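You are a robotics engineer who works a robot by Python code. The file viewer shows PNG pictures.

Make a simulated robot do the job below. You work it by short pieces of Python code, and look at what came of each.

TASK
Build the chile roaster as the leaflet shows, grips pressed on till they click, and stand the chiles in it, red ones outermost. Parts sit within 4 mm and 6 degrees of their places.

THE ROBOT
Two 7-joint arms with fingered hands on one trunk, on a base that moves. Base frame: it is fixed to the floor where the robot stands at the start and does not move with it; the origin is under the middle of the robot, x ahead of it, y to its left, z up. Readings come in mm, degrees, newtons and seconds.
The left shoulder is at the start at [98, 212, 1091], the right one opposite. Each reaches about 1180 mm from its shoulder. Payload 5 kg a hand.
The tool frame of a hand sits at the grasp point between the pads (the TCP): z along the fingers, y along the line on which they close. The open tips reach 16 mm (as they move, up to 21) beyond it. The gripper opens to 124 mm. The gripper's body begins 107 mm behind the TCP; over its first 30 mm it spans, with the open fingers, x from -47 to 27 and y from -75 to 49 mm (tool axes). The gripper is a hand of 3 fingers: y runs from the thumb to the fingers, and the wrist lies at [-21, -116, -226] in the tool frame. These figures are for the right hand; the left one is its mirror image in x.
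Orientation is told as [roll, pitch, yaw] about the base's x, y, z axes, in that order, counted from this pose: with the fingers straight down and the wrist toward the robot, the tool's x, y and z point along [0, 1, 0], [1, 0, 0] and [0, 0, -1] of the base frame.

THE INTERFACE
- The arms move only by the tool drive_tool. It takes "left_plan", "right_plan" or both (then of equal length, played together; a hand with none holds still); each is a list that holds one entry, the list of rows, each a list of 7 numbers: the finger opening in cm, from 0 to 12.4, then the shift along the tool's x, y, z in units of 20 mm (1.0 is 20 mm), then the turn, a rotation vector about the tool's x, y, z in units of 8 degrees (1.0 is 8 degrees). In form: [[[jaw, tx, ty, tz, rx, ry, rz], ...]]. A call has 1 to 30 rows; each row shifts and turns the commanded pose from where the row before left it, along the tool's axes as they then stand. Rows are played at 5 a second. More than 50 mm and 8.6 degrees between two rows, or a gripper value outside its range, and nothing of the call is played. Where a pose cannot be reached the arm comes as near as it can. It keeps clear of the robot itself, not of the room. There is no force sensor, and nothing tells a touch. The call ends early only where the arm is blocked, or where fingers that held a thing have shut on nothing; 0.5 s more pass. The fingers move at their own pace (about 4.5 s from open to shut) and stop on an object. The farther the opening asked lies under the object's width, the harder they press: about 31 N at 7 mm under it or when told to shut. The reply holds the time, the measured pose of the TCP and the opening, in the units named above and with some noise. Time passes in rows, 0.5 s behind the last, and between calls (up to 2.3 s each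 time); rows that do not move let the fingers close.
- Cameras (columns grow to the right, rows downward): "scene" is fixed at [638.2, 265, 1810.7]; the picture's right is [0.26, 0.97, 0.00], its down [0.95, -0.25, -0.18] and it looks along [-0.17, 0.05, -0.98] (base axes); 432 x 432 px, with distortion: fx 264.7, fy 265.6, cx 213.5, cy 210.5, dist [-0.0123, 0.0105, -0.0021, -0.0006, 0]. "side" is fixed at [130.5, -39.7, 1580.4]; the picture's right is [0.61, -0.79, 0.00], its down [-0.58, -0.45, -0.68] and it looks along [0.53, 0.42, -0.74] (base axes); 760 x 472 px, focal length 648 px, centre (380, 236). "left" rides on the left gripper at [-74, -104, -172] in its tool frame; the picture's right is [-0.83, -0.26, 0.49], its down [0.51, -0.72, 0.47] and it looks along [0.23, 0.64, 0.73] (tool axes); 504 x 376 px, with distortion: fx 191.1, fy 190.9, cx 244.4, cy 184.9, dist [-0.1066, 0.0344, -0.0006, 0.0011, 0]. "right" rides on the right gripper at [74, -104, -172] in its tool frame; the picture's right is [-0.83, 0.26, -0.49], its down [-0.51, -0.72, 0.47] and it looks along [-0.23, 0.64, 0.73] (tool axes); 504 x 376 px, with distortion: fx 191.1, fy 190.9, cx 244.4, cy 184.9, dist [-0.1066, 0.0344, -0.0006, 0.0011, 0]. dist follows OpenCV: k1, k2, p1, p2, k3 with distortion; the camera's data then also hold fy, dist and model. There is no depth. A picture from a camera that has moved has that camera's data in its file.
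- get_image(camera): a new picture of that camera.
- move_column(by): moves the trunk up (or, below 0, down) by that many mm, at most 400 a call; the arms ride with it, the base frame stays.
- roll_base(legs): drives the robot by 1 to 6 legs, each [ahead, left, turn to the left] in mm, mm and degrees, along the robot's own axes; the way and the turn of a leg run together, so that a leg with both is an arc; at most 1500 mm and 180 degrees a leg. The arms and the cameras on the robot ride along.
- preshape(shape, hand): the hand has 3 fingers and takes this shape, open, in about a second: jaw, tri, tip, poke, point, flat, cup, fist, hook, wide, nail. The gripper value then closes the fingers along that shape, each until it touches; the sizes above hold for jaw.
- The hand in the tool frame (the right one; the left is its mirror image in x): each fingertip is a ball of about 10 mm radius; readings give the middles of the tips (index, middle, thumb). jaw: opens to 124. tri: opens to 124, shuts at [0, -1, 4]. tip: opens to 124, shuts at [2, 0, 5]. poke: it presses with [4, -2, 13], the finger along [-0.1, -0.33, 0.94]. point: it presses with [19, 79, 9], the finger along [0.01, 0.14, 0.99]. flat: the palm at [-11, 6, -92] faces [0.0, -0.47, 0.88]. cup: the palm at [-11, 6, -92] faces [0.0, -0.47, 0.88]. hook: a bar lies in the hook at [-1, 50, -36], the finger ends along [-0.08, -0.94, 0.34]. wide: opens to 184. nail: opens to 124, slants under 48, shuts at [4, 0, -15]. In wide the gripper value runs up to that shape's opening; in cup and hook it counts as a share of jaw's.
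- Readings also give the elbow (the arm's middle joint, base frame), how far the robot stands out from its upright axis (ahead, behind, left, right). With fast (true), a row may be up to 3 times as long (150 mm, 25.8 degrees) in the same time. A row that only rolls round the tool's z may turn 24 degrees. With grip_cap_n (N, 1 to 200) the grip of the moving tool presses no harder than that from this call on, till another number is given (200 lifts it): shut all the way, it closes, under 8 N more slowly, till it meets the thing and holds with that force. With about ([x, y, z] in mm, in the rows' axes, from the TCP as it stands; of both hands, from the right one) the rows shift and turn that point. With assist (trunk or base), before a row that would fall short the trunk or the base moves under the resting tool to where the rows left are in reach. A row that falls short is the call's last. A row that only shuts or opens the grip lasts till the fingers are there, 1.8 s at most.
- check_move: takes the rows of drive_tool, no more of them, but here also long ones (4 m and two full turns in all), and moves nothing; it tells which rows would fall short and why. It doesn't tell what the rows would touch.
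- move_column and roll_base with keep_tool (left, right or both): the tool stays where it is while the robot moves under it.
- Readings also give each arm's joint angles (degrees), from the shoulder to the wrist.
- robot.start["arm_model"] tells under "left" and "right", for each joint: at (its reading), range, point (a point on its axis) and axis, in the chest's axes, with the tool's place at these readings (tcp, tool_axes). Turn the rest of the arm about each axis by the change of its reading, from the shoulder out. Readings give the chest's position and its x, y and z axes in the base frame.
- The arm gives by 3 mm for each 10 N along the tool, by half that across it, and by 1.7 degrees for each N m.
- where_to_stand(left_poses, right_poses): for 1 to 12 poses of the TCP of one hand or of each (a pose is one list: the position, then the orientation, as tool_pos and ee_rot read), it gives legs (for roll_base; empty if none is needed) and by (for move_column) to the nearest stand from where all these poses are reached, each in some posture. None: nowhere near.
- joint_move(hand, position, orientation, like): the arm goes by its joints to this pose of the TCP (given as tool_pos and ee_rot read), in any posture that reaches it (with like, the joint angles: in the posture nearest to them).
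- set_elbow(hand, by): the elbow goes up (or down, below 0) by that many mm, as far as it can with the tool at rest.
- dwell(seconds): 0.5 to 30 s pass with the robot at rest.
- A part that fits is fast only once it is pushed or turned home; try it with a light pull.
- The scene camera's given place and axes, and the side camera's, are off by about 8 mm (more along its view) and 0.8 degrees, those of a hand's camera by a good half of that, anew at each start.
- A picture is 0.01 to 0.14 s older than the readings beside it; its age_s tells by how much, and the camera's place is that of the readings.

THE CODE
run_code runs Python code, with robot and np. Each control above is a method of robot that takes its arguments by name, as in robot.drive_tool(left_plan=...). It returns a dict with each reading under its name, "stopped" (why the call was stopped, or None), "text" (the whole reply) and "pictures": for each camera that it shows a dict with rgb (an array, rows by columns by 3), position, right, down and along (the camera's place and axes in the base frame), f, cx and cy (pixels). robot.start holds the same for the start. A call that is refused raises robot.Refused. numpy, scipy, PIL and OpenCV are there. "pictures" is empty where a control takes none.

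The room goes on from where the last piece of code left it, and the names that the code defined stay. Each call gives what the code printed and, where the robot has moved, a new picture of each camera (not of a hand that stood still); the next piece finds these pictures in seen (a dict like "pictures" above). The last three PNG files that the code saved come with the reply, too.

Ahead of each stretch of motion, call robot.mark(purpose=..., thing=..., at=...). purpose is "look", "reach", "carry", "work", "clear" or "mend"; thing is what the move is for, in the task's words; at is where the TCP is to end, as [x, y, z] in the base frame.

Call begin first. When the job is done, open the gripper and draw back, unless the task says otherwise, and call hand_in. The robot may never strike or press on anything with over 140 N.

Request:
begin()

```text
The code runs in /workdir/runs/start0.
time_s: 0.0
left_tool_pos: [550.8, 585.3, 1068.1]
left_ee_rot: [0.0, 0.0, 0.1]
left_opening: 123.6
left_shape: jaw
left_fingertips: [[-9.4, 71.3, 3.9], [16.0, 71.4, 5.1], [0.6, -72.1, 1.8]]
left_joint angles: [36.3, 74.0, 41.6, 114.9, 80.0, -98.9, 14.0]
left_elbow: [122.5, 677.9, 982.0]
right_tool_pos: [677.7, -3.9, 985.7]
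right_ee_rot: [-0.1, 0.0, 0.0]
right_opening: 123.6
right_shape: jaw
right_fingertips: [[9.0, 71.0, 3.9], [-16.0, 71.6, 4.9], [-0.3, -72.5, 2.5]]
right_joint angles: [108.0, 26.2, -53.4, 121.2, 48.4, -115.2, 68.9]
right_elbow: [524.1, -398.3, 975.5]
trunk travel left (down, up): [-280.0, 284.0]
robot x, y, heading: [-2.4, -0.2, -0.2]
stands out: [774.0, 297.0, 758.0, 487.0]
chest position: [82.1, -0.4, 1103.5]
chest axes: [[0.8097, 0.0, -0.5869], [0.0, 1.0, 0.0], [0.5869, 0.0, 0.8097]]
at 0 s; pictures: scene, right, left, side
```

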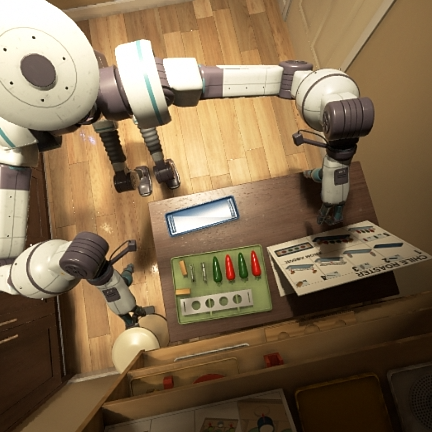

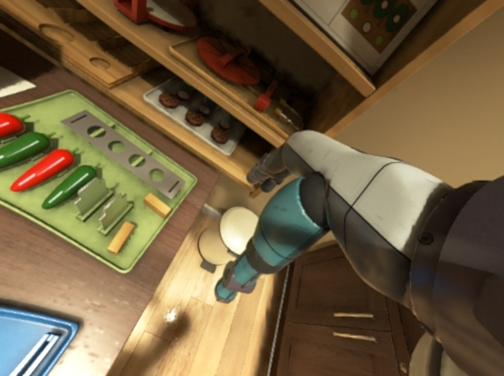

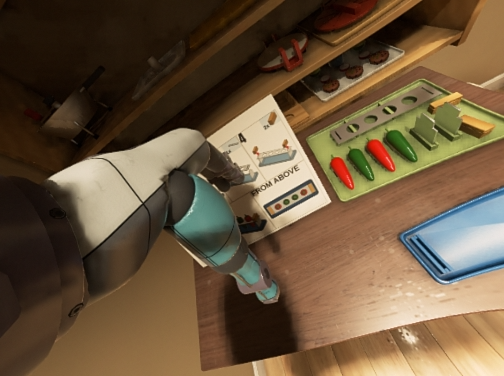

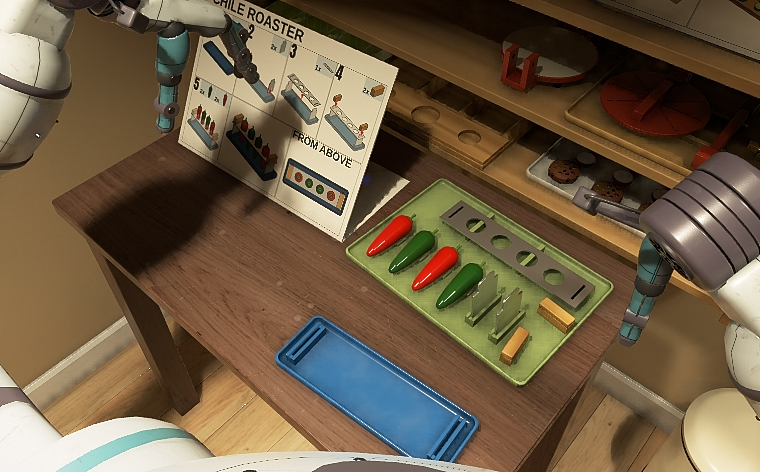

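```python
from PIL import Image
import cv2, json
print(robot.start.keys())
P=robot.start['pictures']
for k,v in P.items():
    print(k,{a:b for a,b in v.items() if a!='rgb'})
def crop(img,box,s,name):
    im=Image.fromarray(np.asarray(img).astype(np.uint8)).crop(box)
    im=im.resize((int(im.width*s),int(im.height*s)),Image.LANCZOS); im.save(name)
crop(P['side']['rgb'],(170,0,410,245),4.5,'a.png')
crop(P['side']['rgb'],(340,170,620,390),4,'b.png')
crop(P['side']['rgb'],(265,300,495,472),4.5,'c.png')
print(json.dumps(robot.start['arm_model']))
```

```text
dict_keys(['stopped', 'text', 'time_s', 'left_tool_pos', 'left_ee_rot', 'left_opening', 'left_shape', 'left_fingertips', 'left_joint angles', 'left_elbow', 'right_tool_pos', 'right_ee_rot', 'right_opening', 'right_shape', 'right_fingertips', 'right_joint angles', 'right_elbow', 'trunk travel left (down, up)', 'robot x, y, heading', 'stands out', 'chest position', 'chest axes', 'pictures', 'arm_model'])
scene {'position': array([ 638.2,  265. , 1810.7]), 'right': array([0.2556, 0.9668, 0.    ]), 'down': array([ 0.9515, -0.2516, -0.1768]), 'along': array([-0.1709,  0.0452, -0.9842]), 'f': 264.7, 'cx': 213.5, 'cy': 210.5, 'fy': 265.6, 'dist': array([-0.0123,  0.0105, -0.0021, -0.0006,  0.    ]), 'model': 'radial', 'age_s': 0.08}
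right {'position': array([ 573.5,   71.2, 1156.2]), 'right': array([ 0.2619, -0.8299,  0.4926]), 'down': array([-0.722 , -0.5072, -0.4707]), 'along': array([ 0.6404, -0.2324, -0.732 ]), 'f': 191.1, 'cx': 244.4, 'cy': 184.9, 'fy': 190.9, 'dist': array([-0.1066,  0.0344, -0.0006,  0.0011,  0.    ]), 'model': 'radial', 'age_s': 0.041}
left {'position': array([ 446.9,  513.1, 1237.9]), 'right': array([-0.2634, -0.8297, -0.4923]), 'down': array([-0.7215,  0.5081, -0.4704]), 'along': array([ 0.6404,  0.2312, -0.7324]), 'f': 191.1, 'cx': 244.4, 'cy': 184.9, 'fy': 190.9, 'dist': array([-0.1066,  0.0344, -0.0006,  0.0011,  0.    ]), 'model': 'radial', 'age_s': 0.034}
side {'position': array([ 130.5,  -39.7, 1580.4]), 'right': array([ 0.6149, -0.7886,  0.    ]), 'down': array([-0.5818, -0.4537, -0.675 ]), 'along': array([ 0.5323,  0.4151, -0.7378]), 'f': 648.4, 'cx': 380.0, 'cy': 236.0, 'age_s': 0.111}
{"left": {"at": [36.32, 74.01, 41.65, 114.93, 79.96, -98.87, 14.0], "range": [[-66.0, 170.0], [-23.0, 147.0], [-147.0, 147.0], [2.0, 144.0], [-164.0, 164.0], [-115.0, 115.0], [-172.0, 172.0]], "point": [[20.0, 127.9, 0.0], [20.0, 211.7, 0.0], [43.4, 349.7, -31.9], [106.1, 678.2, -71.8], [133.7, 678.5, 71.4], [174.0, 606.6, 360.2], [226.5, 606.6, 344.0]], "axis": [[0.0, -1.0, 0.0], [0.8057, 0.0, 0.5924], [-0.1632, -0.9613, 0.2219], [0.9609, -0.2058, -0.1851], [-0.134, 0.2392, -0.9617], [-0.0711, -0.9703, -0.2314], [-0.956, 0.0, 0.2935]], "slides": [false, false, false, false, false, false, false], "tcp": [400.0, 585.3, 245.5], "tool_axes": [[0.0, 1.0, 0.0001], [0.8097, -0.0001, 0.5869], [0.5869, 0.0001, -0.8097]]}, "right": {"at": [107.97, 26.24, -53.36, 121.21, 48.39, -115.17, 68.94], "range": [[-66.0, 170.0], [-23.0, 147.0], [-147.0, 147.0], [2.0, 144.0], [-164.0, 164.0], [-115.0,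 115.0], [-172.0, 172.0]], "point": [[20.0, -128.0, 0.0], [20.0, -211.7, 0.0], [142.4, -275.2, 39.7], [433.7, -397.4, 156.7], [418.8, -278.2, 239.4], [325.4, -24.6, 370.2], [378.0, -24.6, 354.1]], "axis": [[0.0, -1.0, 0.0], [0.3085, 0.0, -0.9512], [0.8532, -0.4421, 0.2767], [-0.4986, -0.5353, 0.6818], [-0.311, 0.8446, 0.4357], [0.2738, -0.3594, 0.8921], [0.956, -0.0001, -0.2935]], "slides": [false, false, false, false, false, false, false], "tcp": [551.5, -3.3, 255.6], "tool_axes": [[0.0001, 1.0, 0.0], [0.8097, -0.0001, 0.5869], [0.5869, 0.0, -0.8097]]}}
at 0 s; pictures: a.png, b.png, c.png
```

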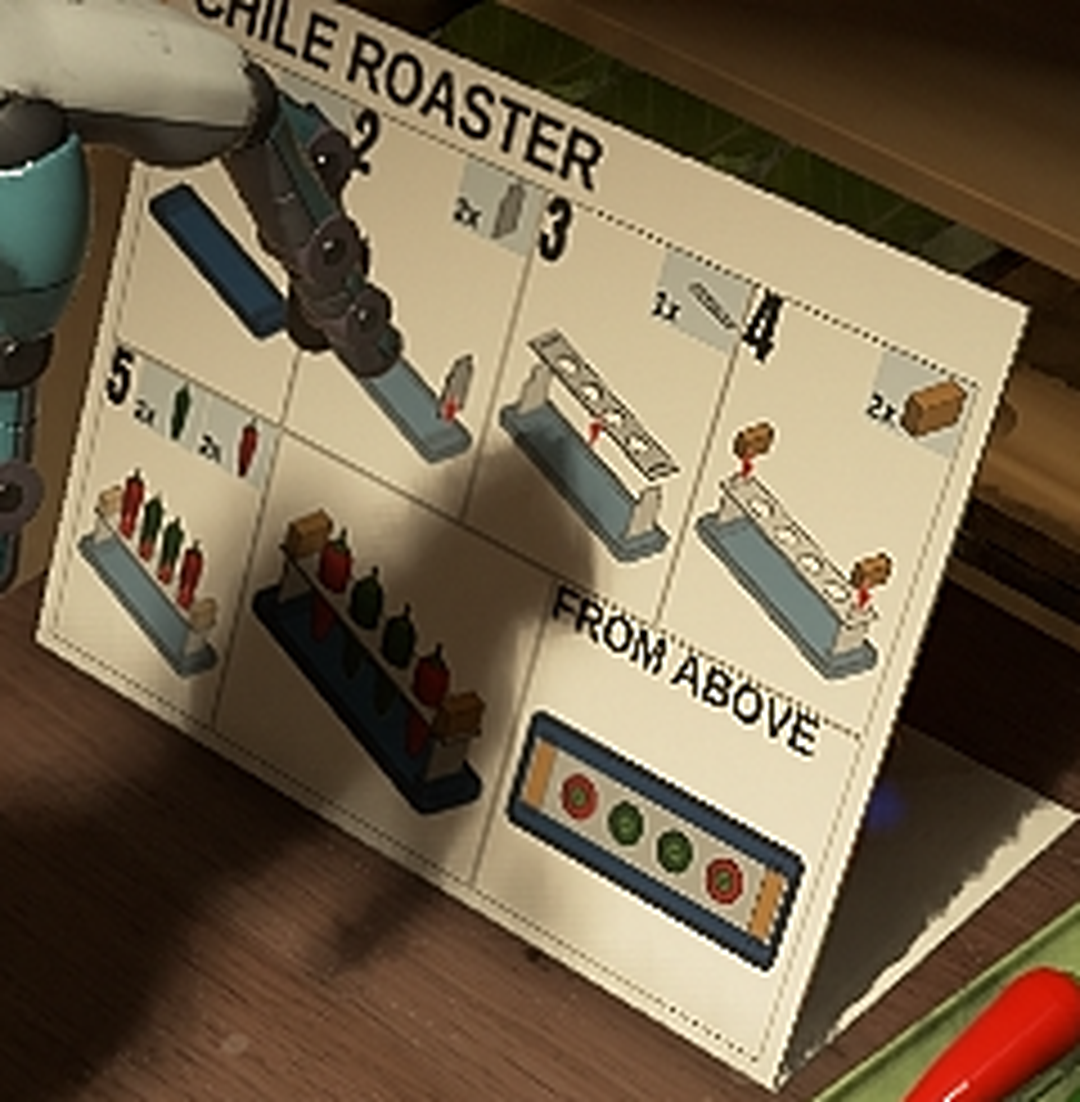

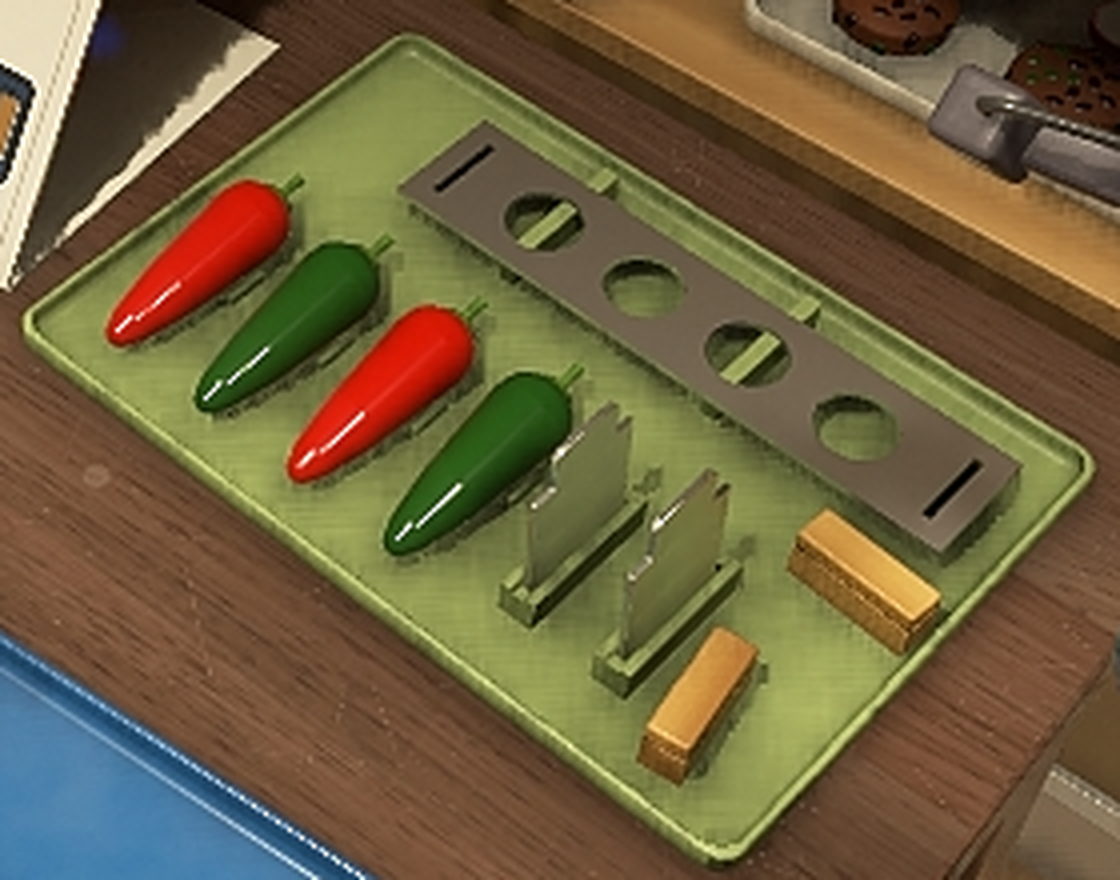

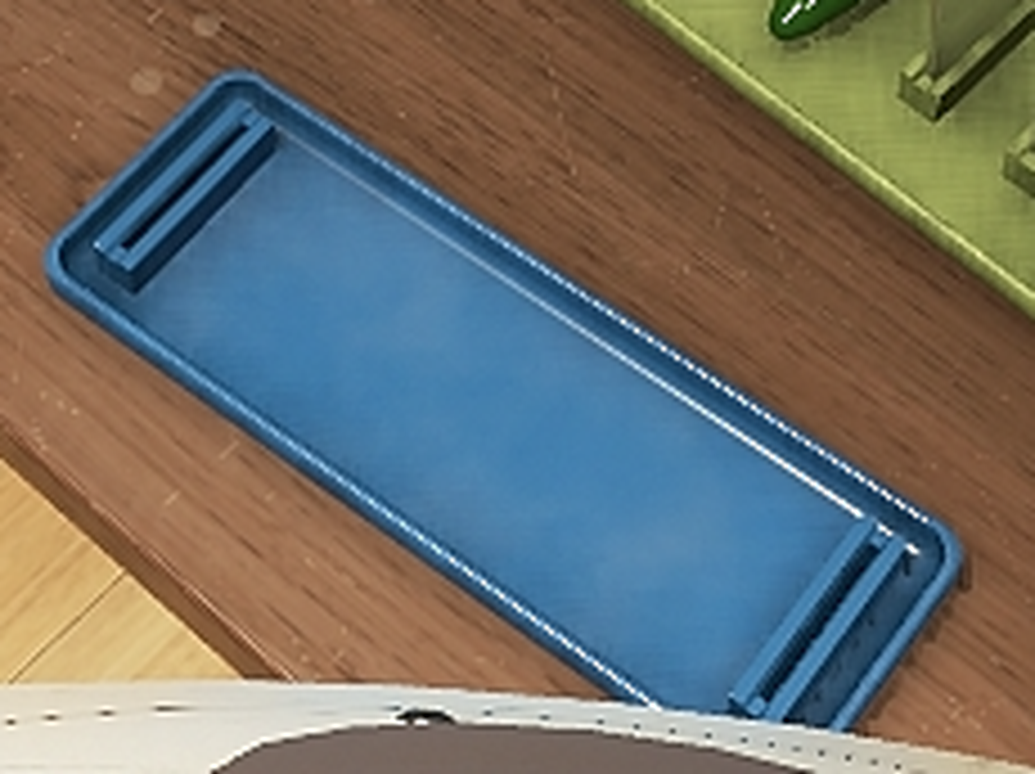

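```python
crop(P['scene']['rgb'],(150,180,290,340),7,'a.png')
crop(P['right']['rgb'],(0,70,220,290),5,'b.png')
crop(P['left']['rgb'],(290,60,504,300),5,'c.png')
```

```text
at 0 s; pictures: a.png, b.png, c.png
```

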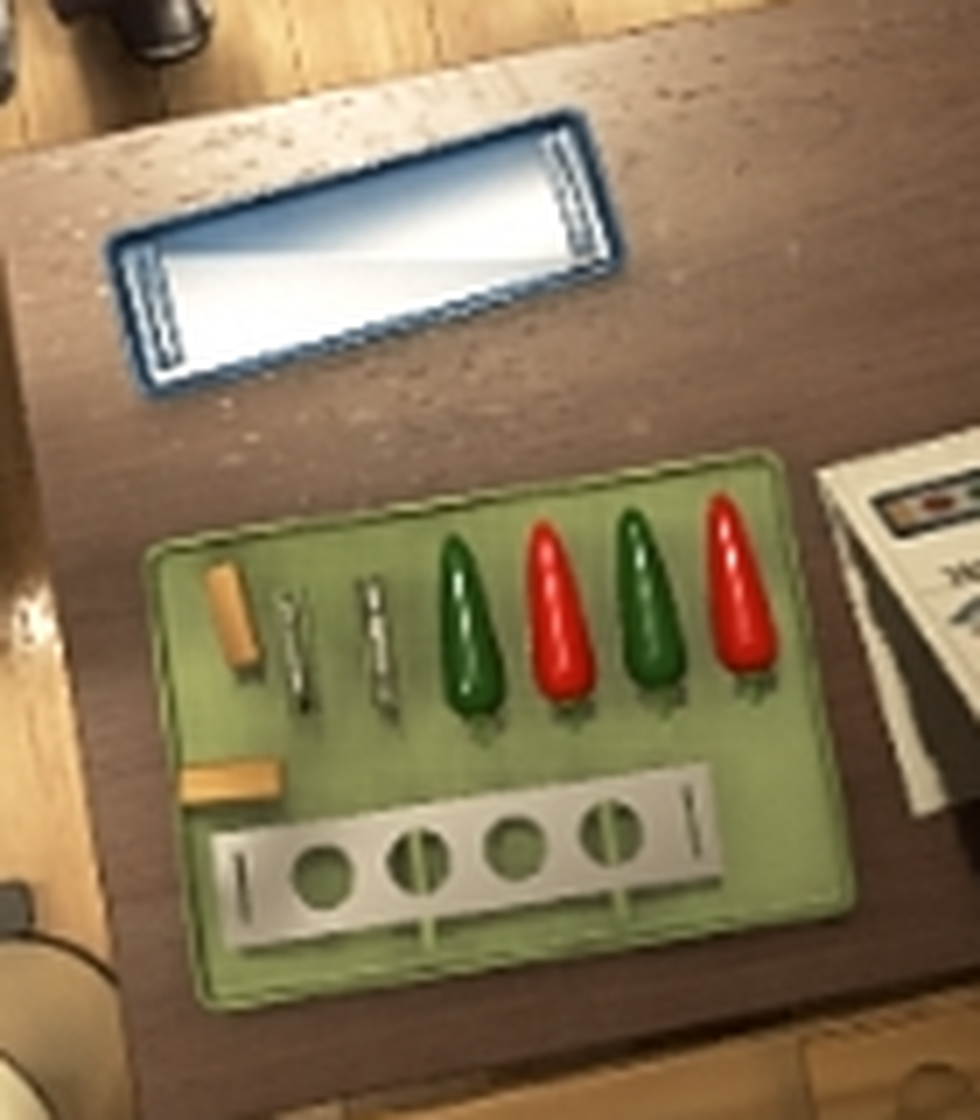

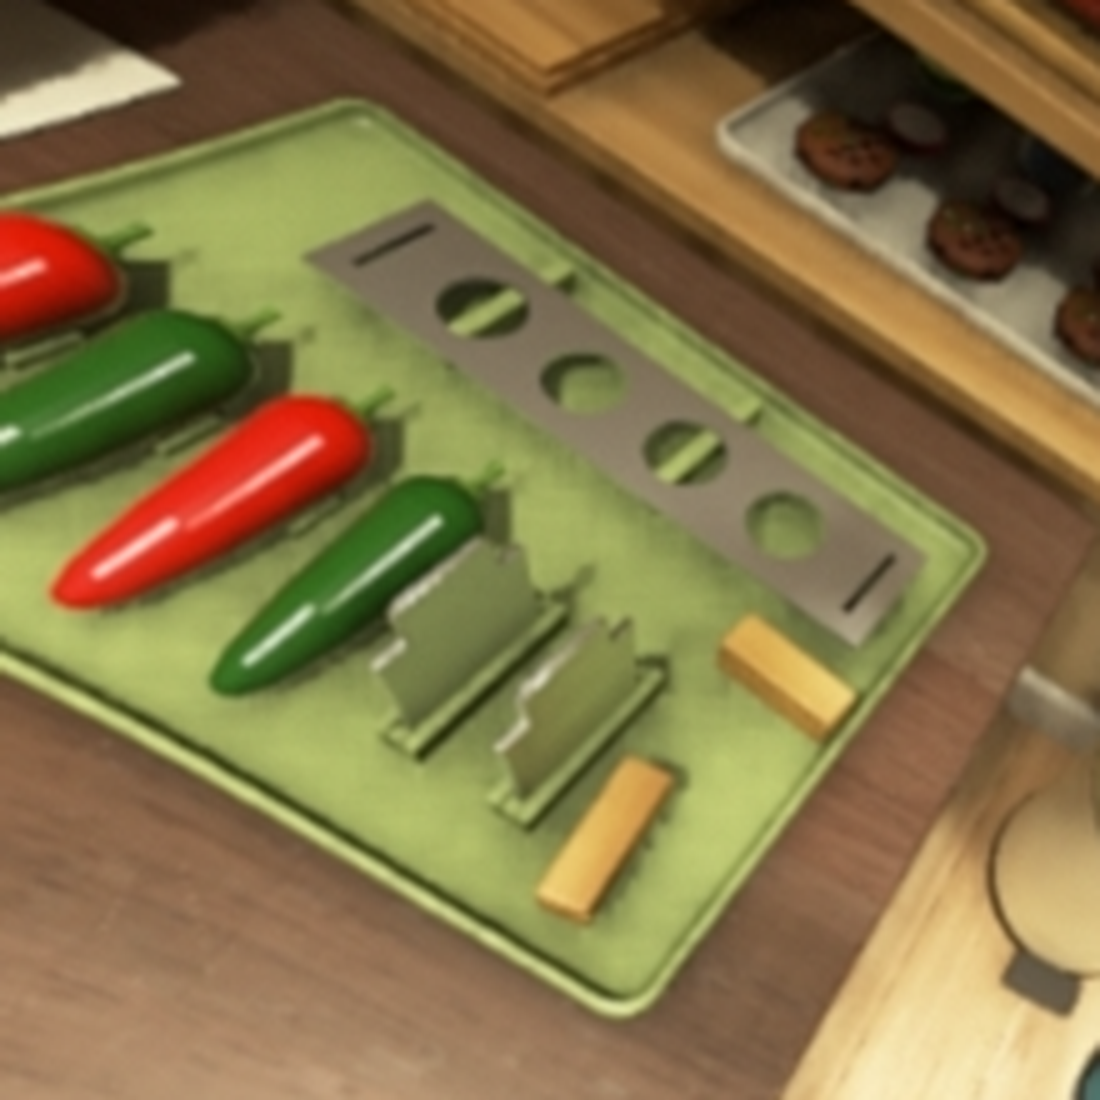

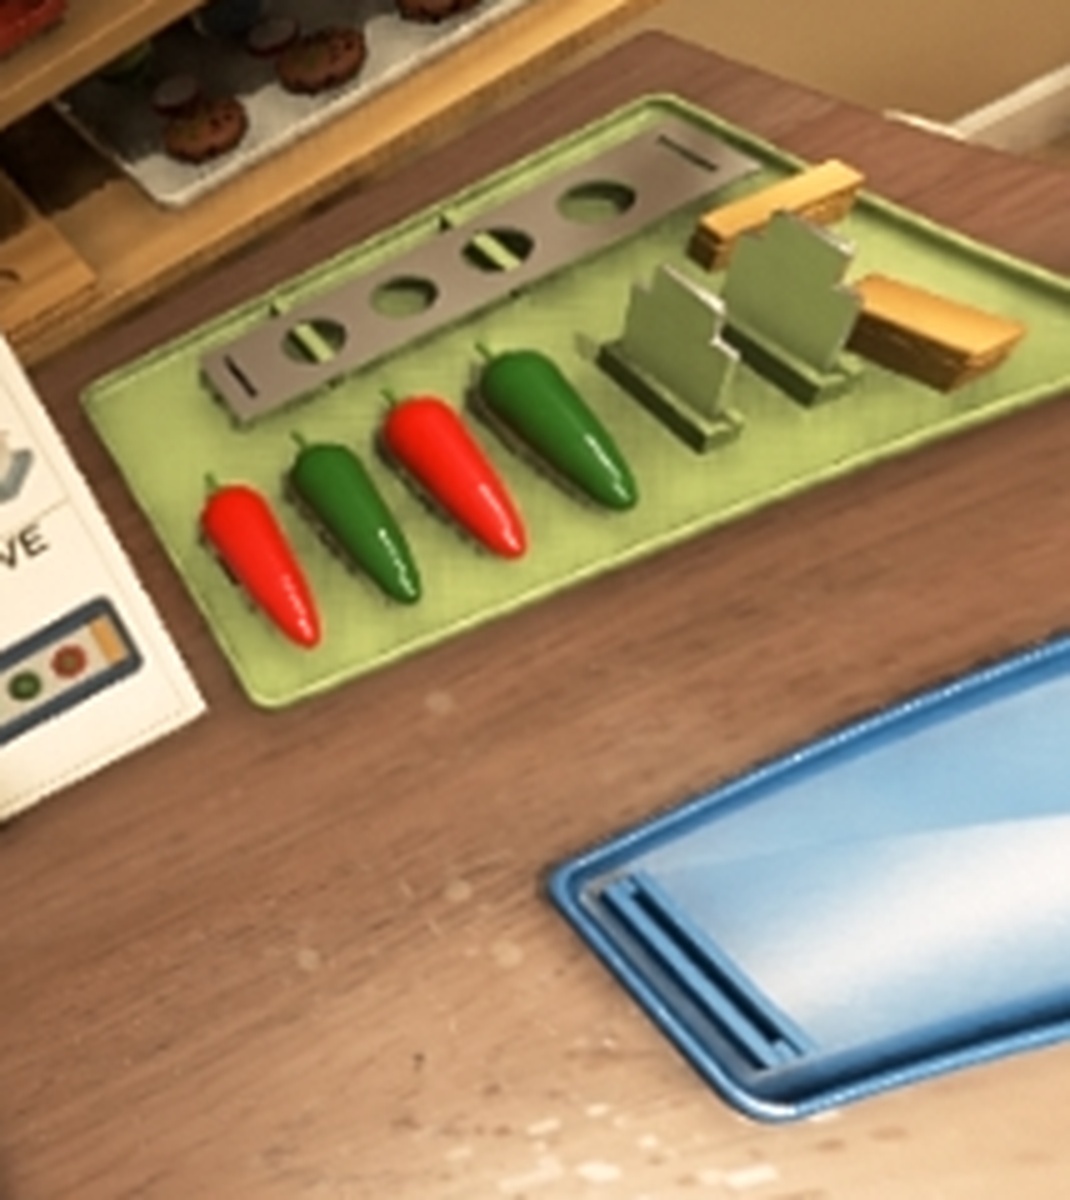

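```python
def grab(cam,n=6):
    ims=[];last=None
    poses=[]
    for i in range(n):
        r=robot.get_image(camera=cam)
        p=r['pictures'][cam]; ims.append(p['rgb'].astype(float)); last=r
        poses.append(np.r_[p['position'],p['right'],p['down'],p['along']])
    p=dict(p); p['rgb']=np.mean(ims,0); m=np.mean(poses,0)
    p['position'],p['right'],p['down'],p['along']=m[:3],m[3:6],m[6:9],m[9:]
    p['sd']=np.std(ims,0).mean(); p['psd']=np.std(poses,0)
    p['read']={k:v for k,v in last.items() if k not in('pictures','text')}
    p['cam']=cam
    return p
V0={c:grab(c) for c in ['scene','side','left','right']}
for c,p in V0.items(): print(c,p['sd'],p['psd'],p['position'])
print(V0['side']['read'])
crop(V0['side']['rgb'],(450,250,590,380),8,'a.png')
crop(V0['left']['rgb'],(200,90,340,270),6,'b.png')
crop(V0['scene']['rgb'][::-1,::-1],(0,125,170,220),7,'c.png')
```

```text
scene 0.6784130069428671 [1.13686838e-13 0.00000000e+00 0.00000000e+00 0.00000000e+00
 0.00000000e+00 0.00000000e+00 1.11022302e-16 0.00000000e+00
 2.77555756e-17 2.77555756e-17 0.00000000e+00 1.11022302e-16] [ 638.2  265.  1810.7]
side 0.6630486437290445 [0.00000000e+00 7.10542736e-15 2.27373675e-13 0.00000000e+00
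 1.11022302e-16 0.00000000e+00 0.00000000e+00 0.00000000e+00
 1.11022302e-16 1.11022302e-16 5.55111512e-17 0.00000000e+00] [ 130.5  -39.7 1580.4]
left 4.424054210446923 [5.68434189e-14 0.00000000e+00 2.27373675e-13 0.00000000e+00
 0.00000000e+00 0.00000000e+00 1.11022302e-16 1.11022302e-16
 0.00000000e+00 0.00000000e+00 0.00000000e+00 0.00000000e+00] [ 446.9  513.1 1237.9]
right 3.6620643618410407 [0.00000000e+00 0.00000000e+00 0.00000000e+00 0.00000000e+00
 0.00000000e+00 0.00000000e+00 0.00000000e+00 0.00000000e+00
 5.55111512e-17 0.00000000e+00 2.77555756e-17 1.11022302e-16] [ 573.5   71.2 1156.2]
{'stopped': None, 'taken': ''}
at 0 s; pictures: a.png, b.png, c.png
```

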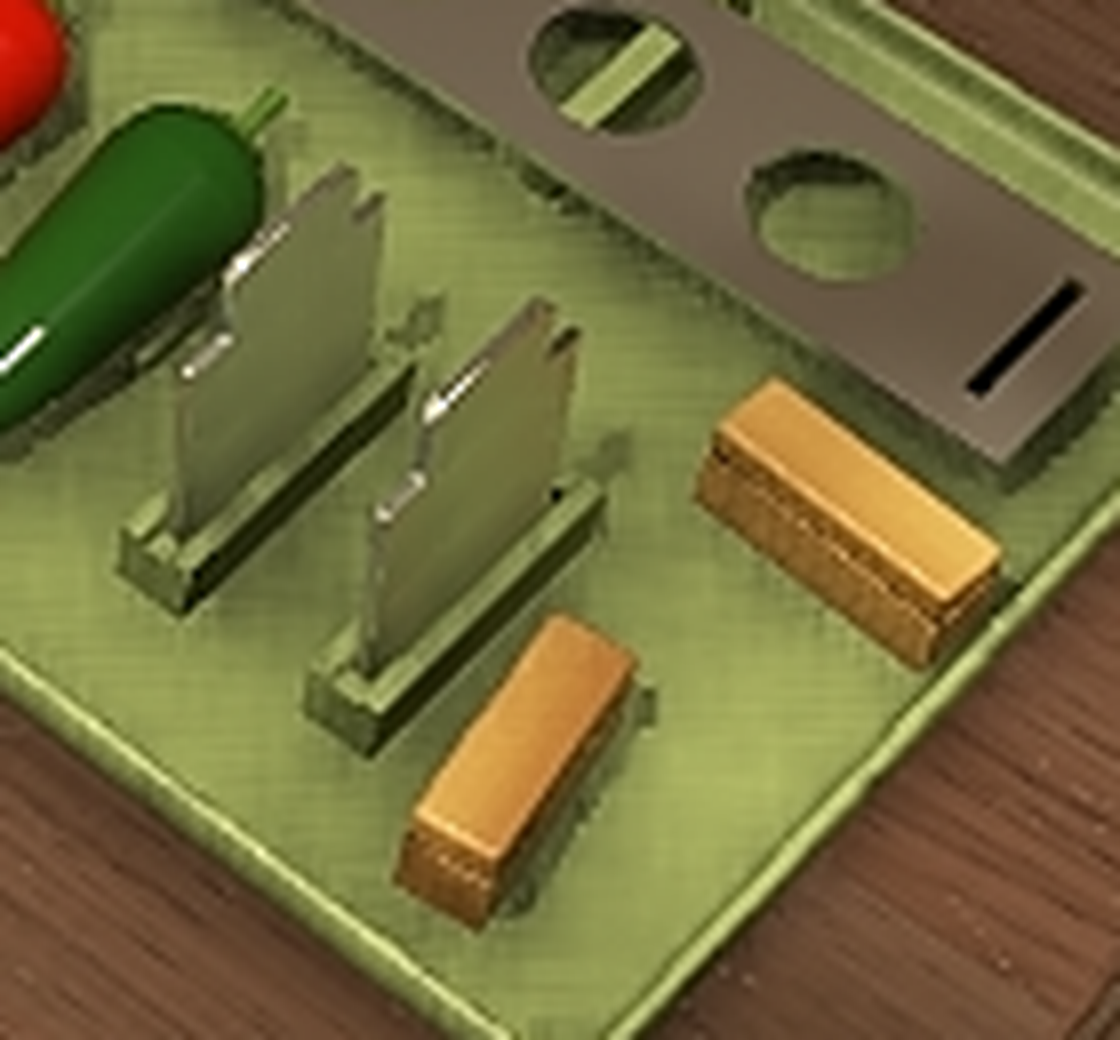

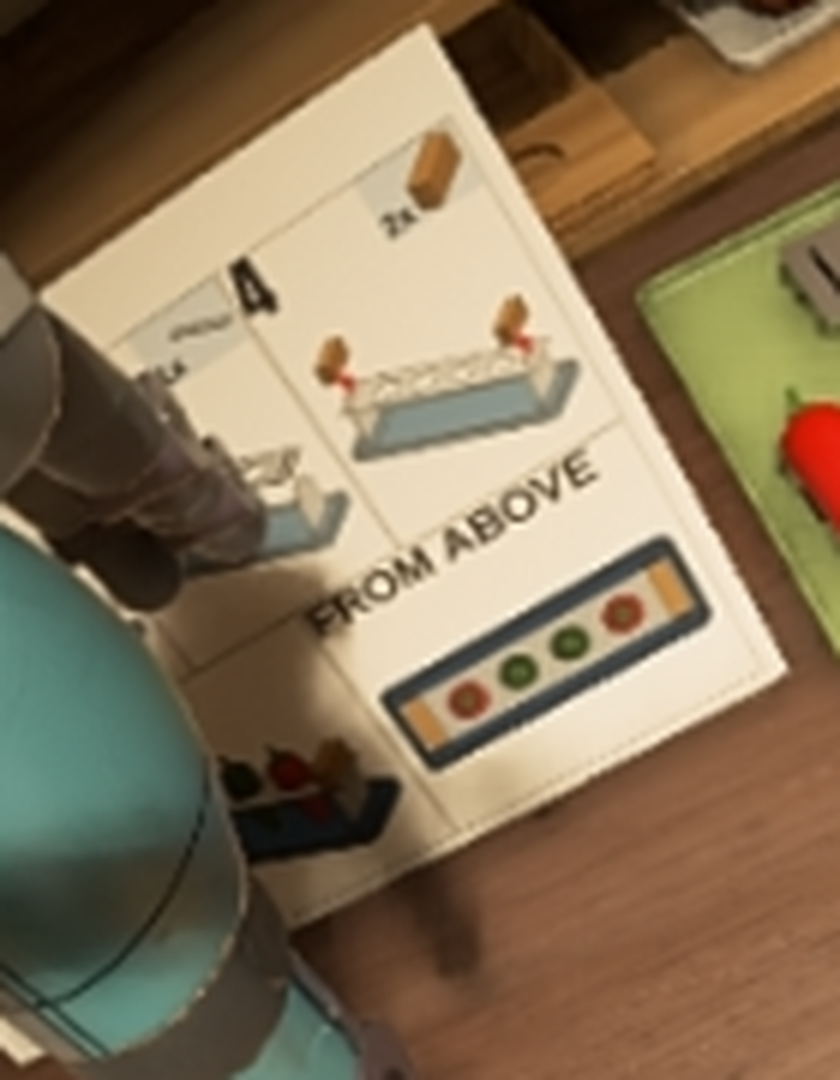

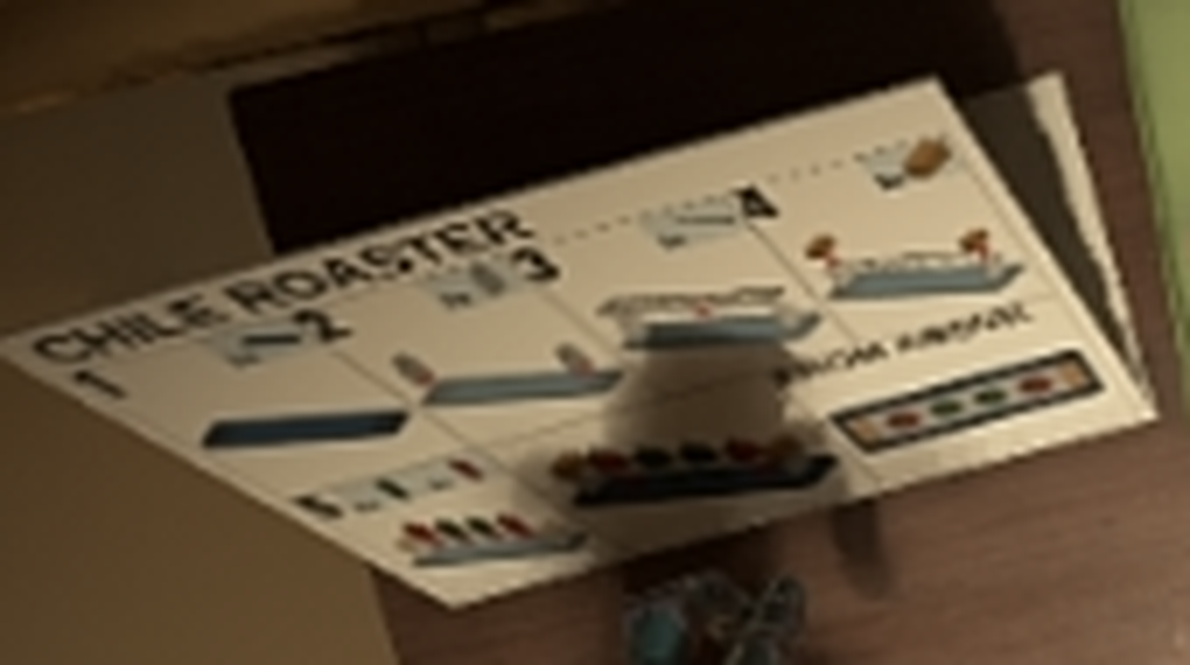

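```python
from scipy.spatial.transform import Rotation as Rot
from scipy.optimize import least_squares
np.set_printoptions(precision=2,suppress=True,linewidth=160)
R0=np.array([[0,1,0],[1,0,0],[0,0,-1.]]).T
def rpy2R(r): return Rot.from_euler('xyz',r,degrees=True).as_matrix()@R0
def R2rpy(R): return Rot.from_matrix(R@R0.T).as_euler('xyz',degrees=True)
CAL={c:np.zeros(6) for c in ['scene','side','left','right']}
def orth(M):
    U,_,Vt=np.linalg.svd(M); return U@Vt
def campose(v,cal=None):
    c=(CAL[v['cam']] if cal is None else cal)
    R=orth(np.c_[v['right'],v['down'],v['along']])
    p=np.array(v['position'])+R@c[:3]; R=R@Rot.from_rotvec(np.radians(c[3:])).as_matrix()
    if 'adj' in v:
        a=v['adj']; p=p+a[:3]; R=Rot.from_rotvec(np.radians(a[3:])).as_matrix()@R
    return p,R
def proj(v,X,cal=None):
    p,R=campose(v,cal); Y=(np.atleast_2d(X)-p)@R
    x=Y[:,0]/Y[:,2]; y=Y[:,1]/Y[:,2]
    if 'dist' in v:
        k1,k2,p1,p2,k3=v['dist']; r2=x*x+y*y; d=1+k1*r2+k2*r2*r2
        x,y=x*d+2*p1*x*y+p2*(r2+2*x*x), y*d+p1*(r2+2*y*y)+2*p2*x*y
    return np.c_[v['f']*x+v['cx'],v.get('fy',v['f'])*y+v['cy']]
def ray(v,uv,cal=None):
    p,R=campose(v,cal)
    xd=(uv[0]-v['cx'])/v['f']; yd=(uv[1]-v['cy'])/v.get('fy',v['f']); x,y=xd,yd
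    if 'dist' in v:
        k1,k2,p1,p2,k3=v['dist']
        for i in range(60):
            r2=x*x+y*y; d=1+k1*r2+k2*r2*r2
            xn=(xd-2*p1*x*y-p2*(r2+2*x*x))/d; yn=(yd-p1*(r2+2*y*y)-2*p2*x*y)/d
            x=.5*x+.5*xn; y=.5*y+.5*yn
    d=R@np.array([x,y,1]); return p,d/np.linalg.norm(d)
def onz(v,uv,z):
    p,d=ray(v,uv); return p+d*(z-p[2])/d[2]
def tri(obs):
    A=np.zeros((3,3));b=np.zeros(3)
    for v,uv in obs:
        p,d=ray(v,uv); M=np.eye(3)-np.outer(d,d); A+=M; b+=M@p
    X=np.linalg.solve(A,b)
    r=least_squares(lambda X:np.concatenate([proj(v,X)[0]-uv for v,uv in obs]),X)
    return r.x,r.fun
def cu(box,s,pts): return {k:np.array([box[0]+p[0]/s,box[1]+p[1]/s]) for k,p in pts.items()}
OB={}
OB['side']=cu((340,170),4,dict(A=(399,187),B=(486,121),C=(1021,467),D=(941,553),H1=(544,222),H2=(644,288),H3=(748,356),H4=(855,428),SLn=(438,189),SLf=(491,147),SRn=(927,516),SRf=(979,462)))
OB['scene']=cu((150,180),7,dict(A=(708,763),B=(722,875),C=(229,948),D=(213,833),H1=(611,832),H2=(516,847),H3=(419,861),H4=(323,877),SLn=(688,785),SLf=(699,857),SRn=(238,853),SRf=(248,927)))
OB['right']=cu((0,70),5,dict(A=(305,257),B=(427,199),C=(925,557),D=(857,645),H1=(482,309),H2=(583,383),H3=(685,454),H4=(785,525),SLn=(357,263),SLf=(432,227),SRn=(846,609),SRf=(892,556)))
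OB['left']=cu((290,60),5,dict(A=(243,418),B=(200,360),C=(672,118),D=(763,166),H1=(315,341),H2=(404,296),H3=(497,249),H4=(596,200),SLn=(254,394),SLf=(227,357),SRn=(716,169),SRf=(660,136)))
for k in OB['side']:
    X,r=tri([(V0[c],OB[c][k]) for c in OB]); print(k,X,r)
from PIL import ImageDraw
def view(v,box,s,name,segs=None,pts=None,grid=10,gam=1.0):
    a=np.clip(np.asarray(v['rgb'],float),0,255); a=255*(a/255)**gam
    im=Image.fromarray(a.astype(np.uint8)).crop(box)
    im=im.resize((int(im.width*s),int(im.height*s)),Image.BICUBIC); d=ImageDraw.Draw(im)
    if grid:
        for x in range((box[0]//grid+1)*grid,box[2],grid):
            d.line([((x-box[0])*s,0),((x-box[0])*s,8)],fill='yellow'); d.text(((x-box[0])*s+2,8),str(x),fill='yellow')
        for y in range((box[1]//grid+1)*grid,box[3],grid):
            d.line([(0,(y-box[1])*s),(8,(y-box[1])*s)],fill='yellow'); d.text((10,(y-box[1])*s-4),str(y),fill='yellow')
    for sg in (segs or []):
        X=np.linspace(sg[0],sg[1],8); u=(proj(v,X)-box[:2])*s
        d.line([tuple(q) for q in u],fill=(sg[2] if len(sg)>2 else 'magenta'),width=1)
    for X in (pts if pts is not None else []):
        u=(proj(v,X)[0]-box[:2])*s; d.ellipse([u[0]-2,u[1]-2,u[0]+2,u[1]+2],outline='cyan')
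    im.save(name)
view(V0['side'],(270,305,350,385),12,'a.png')
view(V0['side'],(410,395,490,472),12,'b.png')
view(V0['left'],(390,215,470,295),12,'c.png')
```

```text
A [793.89 355.63 786.08] [-3.22  2.12 -3.55  3.78  0.56 -2.16 -0.1  -1.04]
B [848.78 349.03 787.04] [-3.89  2.01 -3.14  3.17  1.36 -1.88 -0.24 -1.61]
C [820.25  83.56 784.  ] [-4.51  1.04 -4.25  4.08  2.36 -0.6  -0.18 -0.96]
D [763.9   89.05 784.25] [-4.34  0.99 -4.08  4.67  1.61 -0.37 -0.07 -1.23]
H1 [814.2  296.67 786.64] [-3.63  1.81 -3.43  3.67  0.94 -1.85  0.07 -1.22]
H2 [808.7  245.3  785.91] [-3.98  1.55 -3.62  3.7   1.35 -1.71  0.24 -1.11]
H3 [803.41 193.8  785.54] [-4.04  1.34 -3.56  3.96  1.42 -1.33  0.31 -1.1 ]
H4 [797.9  142.58 784.61] [-3.92  1.14 -3.61  3.82  1.53 -1.03  0.17 -0.98]
SLn [802.76 342.03 786.9 ] [-3.37  1.86 -3.52  4.03  0.63 -2.03  0.2  -0.87]
SLf [837.36 338.06 787.1 ] [-3.45  1.91 -3.55  3.43  1.   -2.1  -0.14 -0.96]
SRn [775.66 100.81 785.45] [-4.15  0.96 -3.87  4.23  1.65 -0.48 -0.05 -1.13]
SRf [811.71  96.87 785.23] [-4.17  1.06 -4.03  3.82  2.09 -1.    0.06 -0.71]
at 0 s; pictures: a.png, b.png, c.png
```

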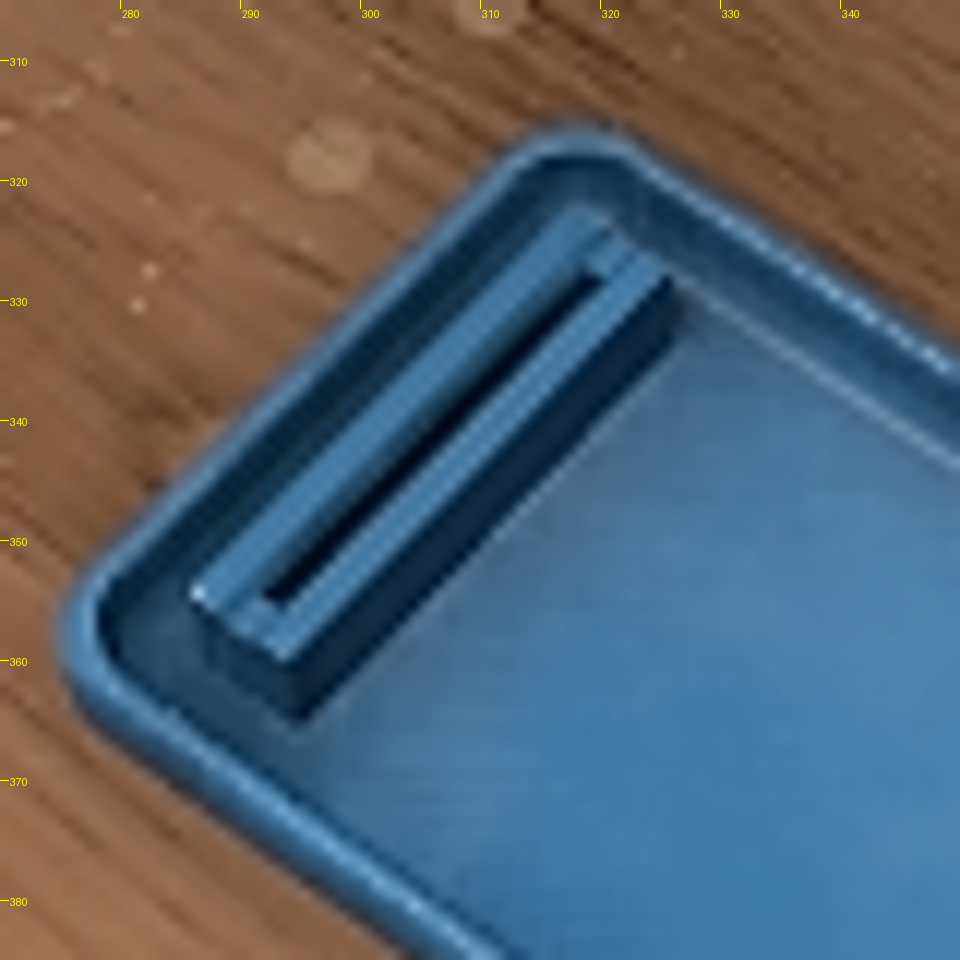

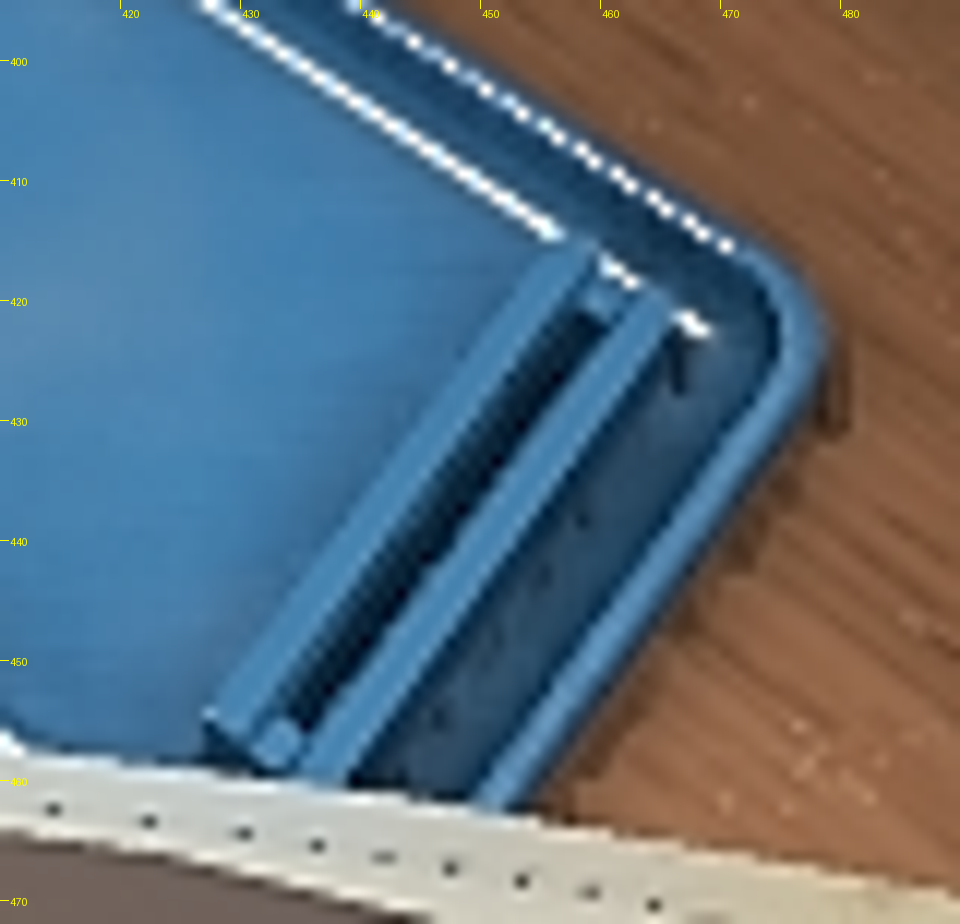

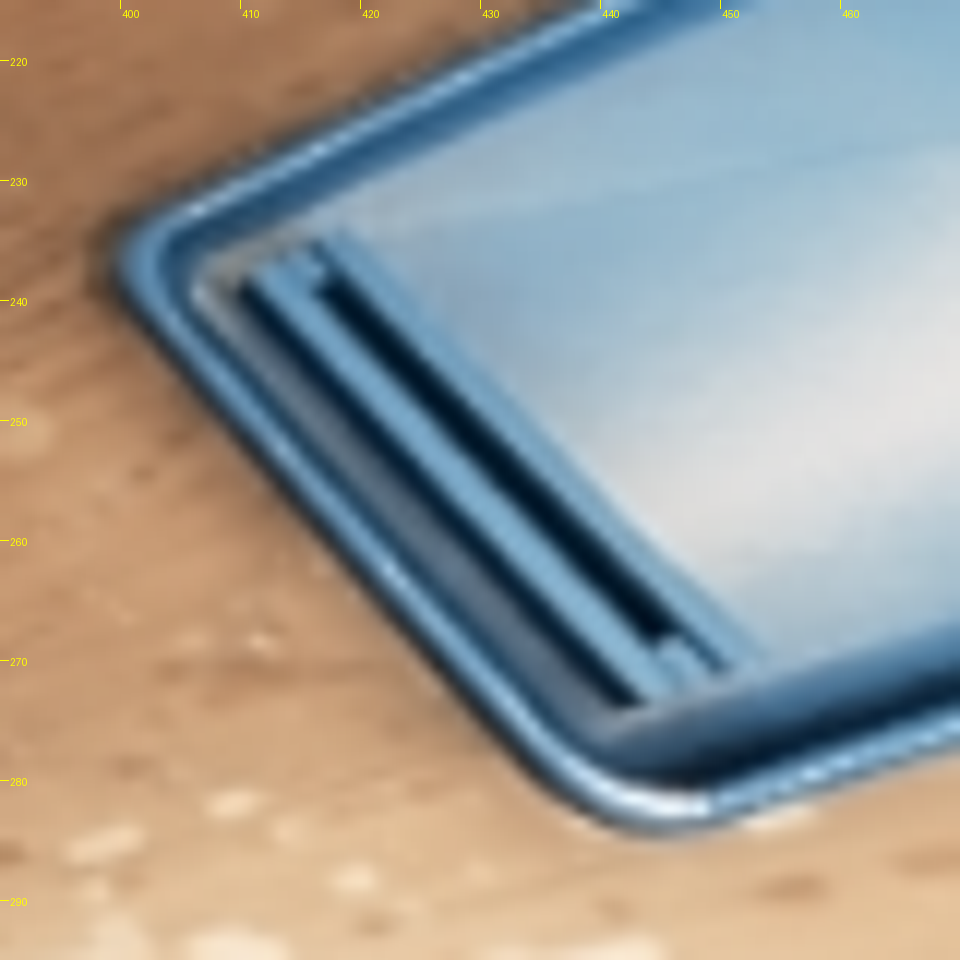

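```python
view(V0['right'],(0,296,100,376),11,'a.png')
view(V0['right'],(65,165,185,280),9,'b.png')
view(V0['left'],(400,82,504,160),10,'c.png')
```

```text
at 0 s; pictures: a.png, b.png, c.png
```

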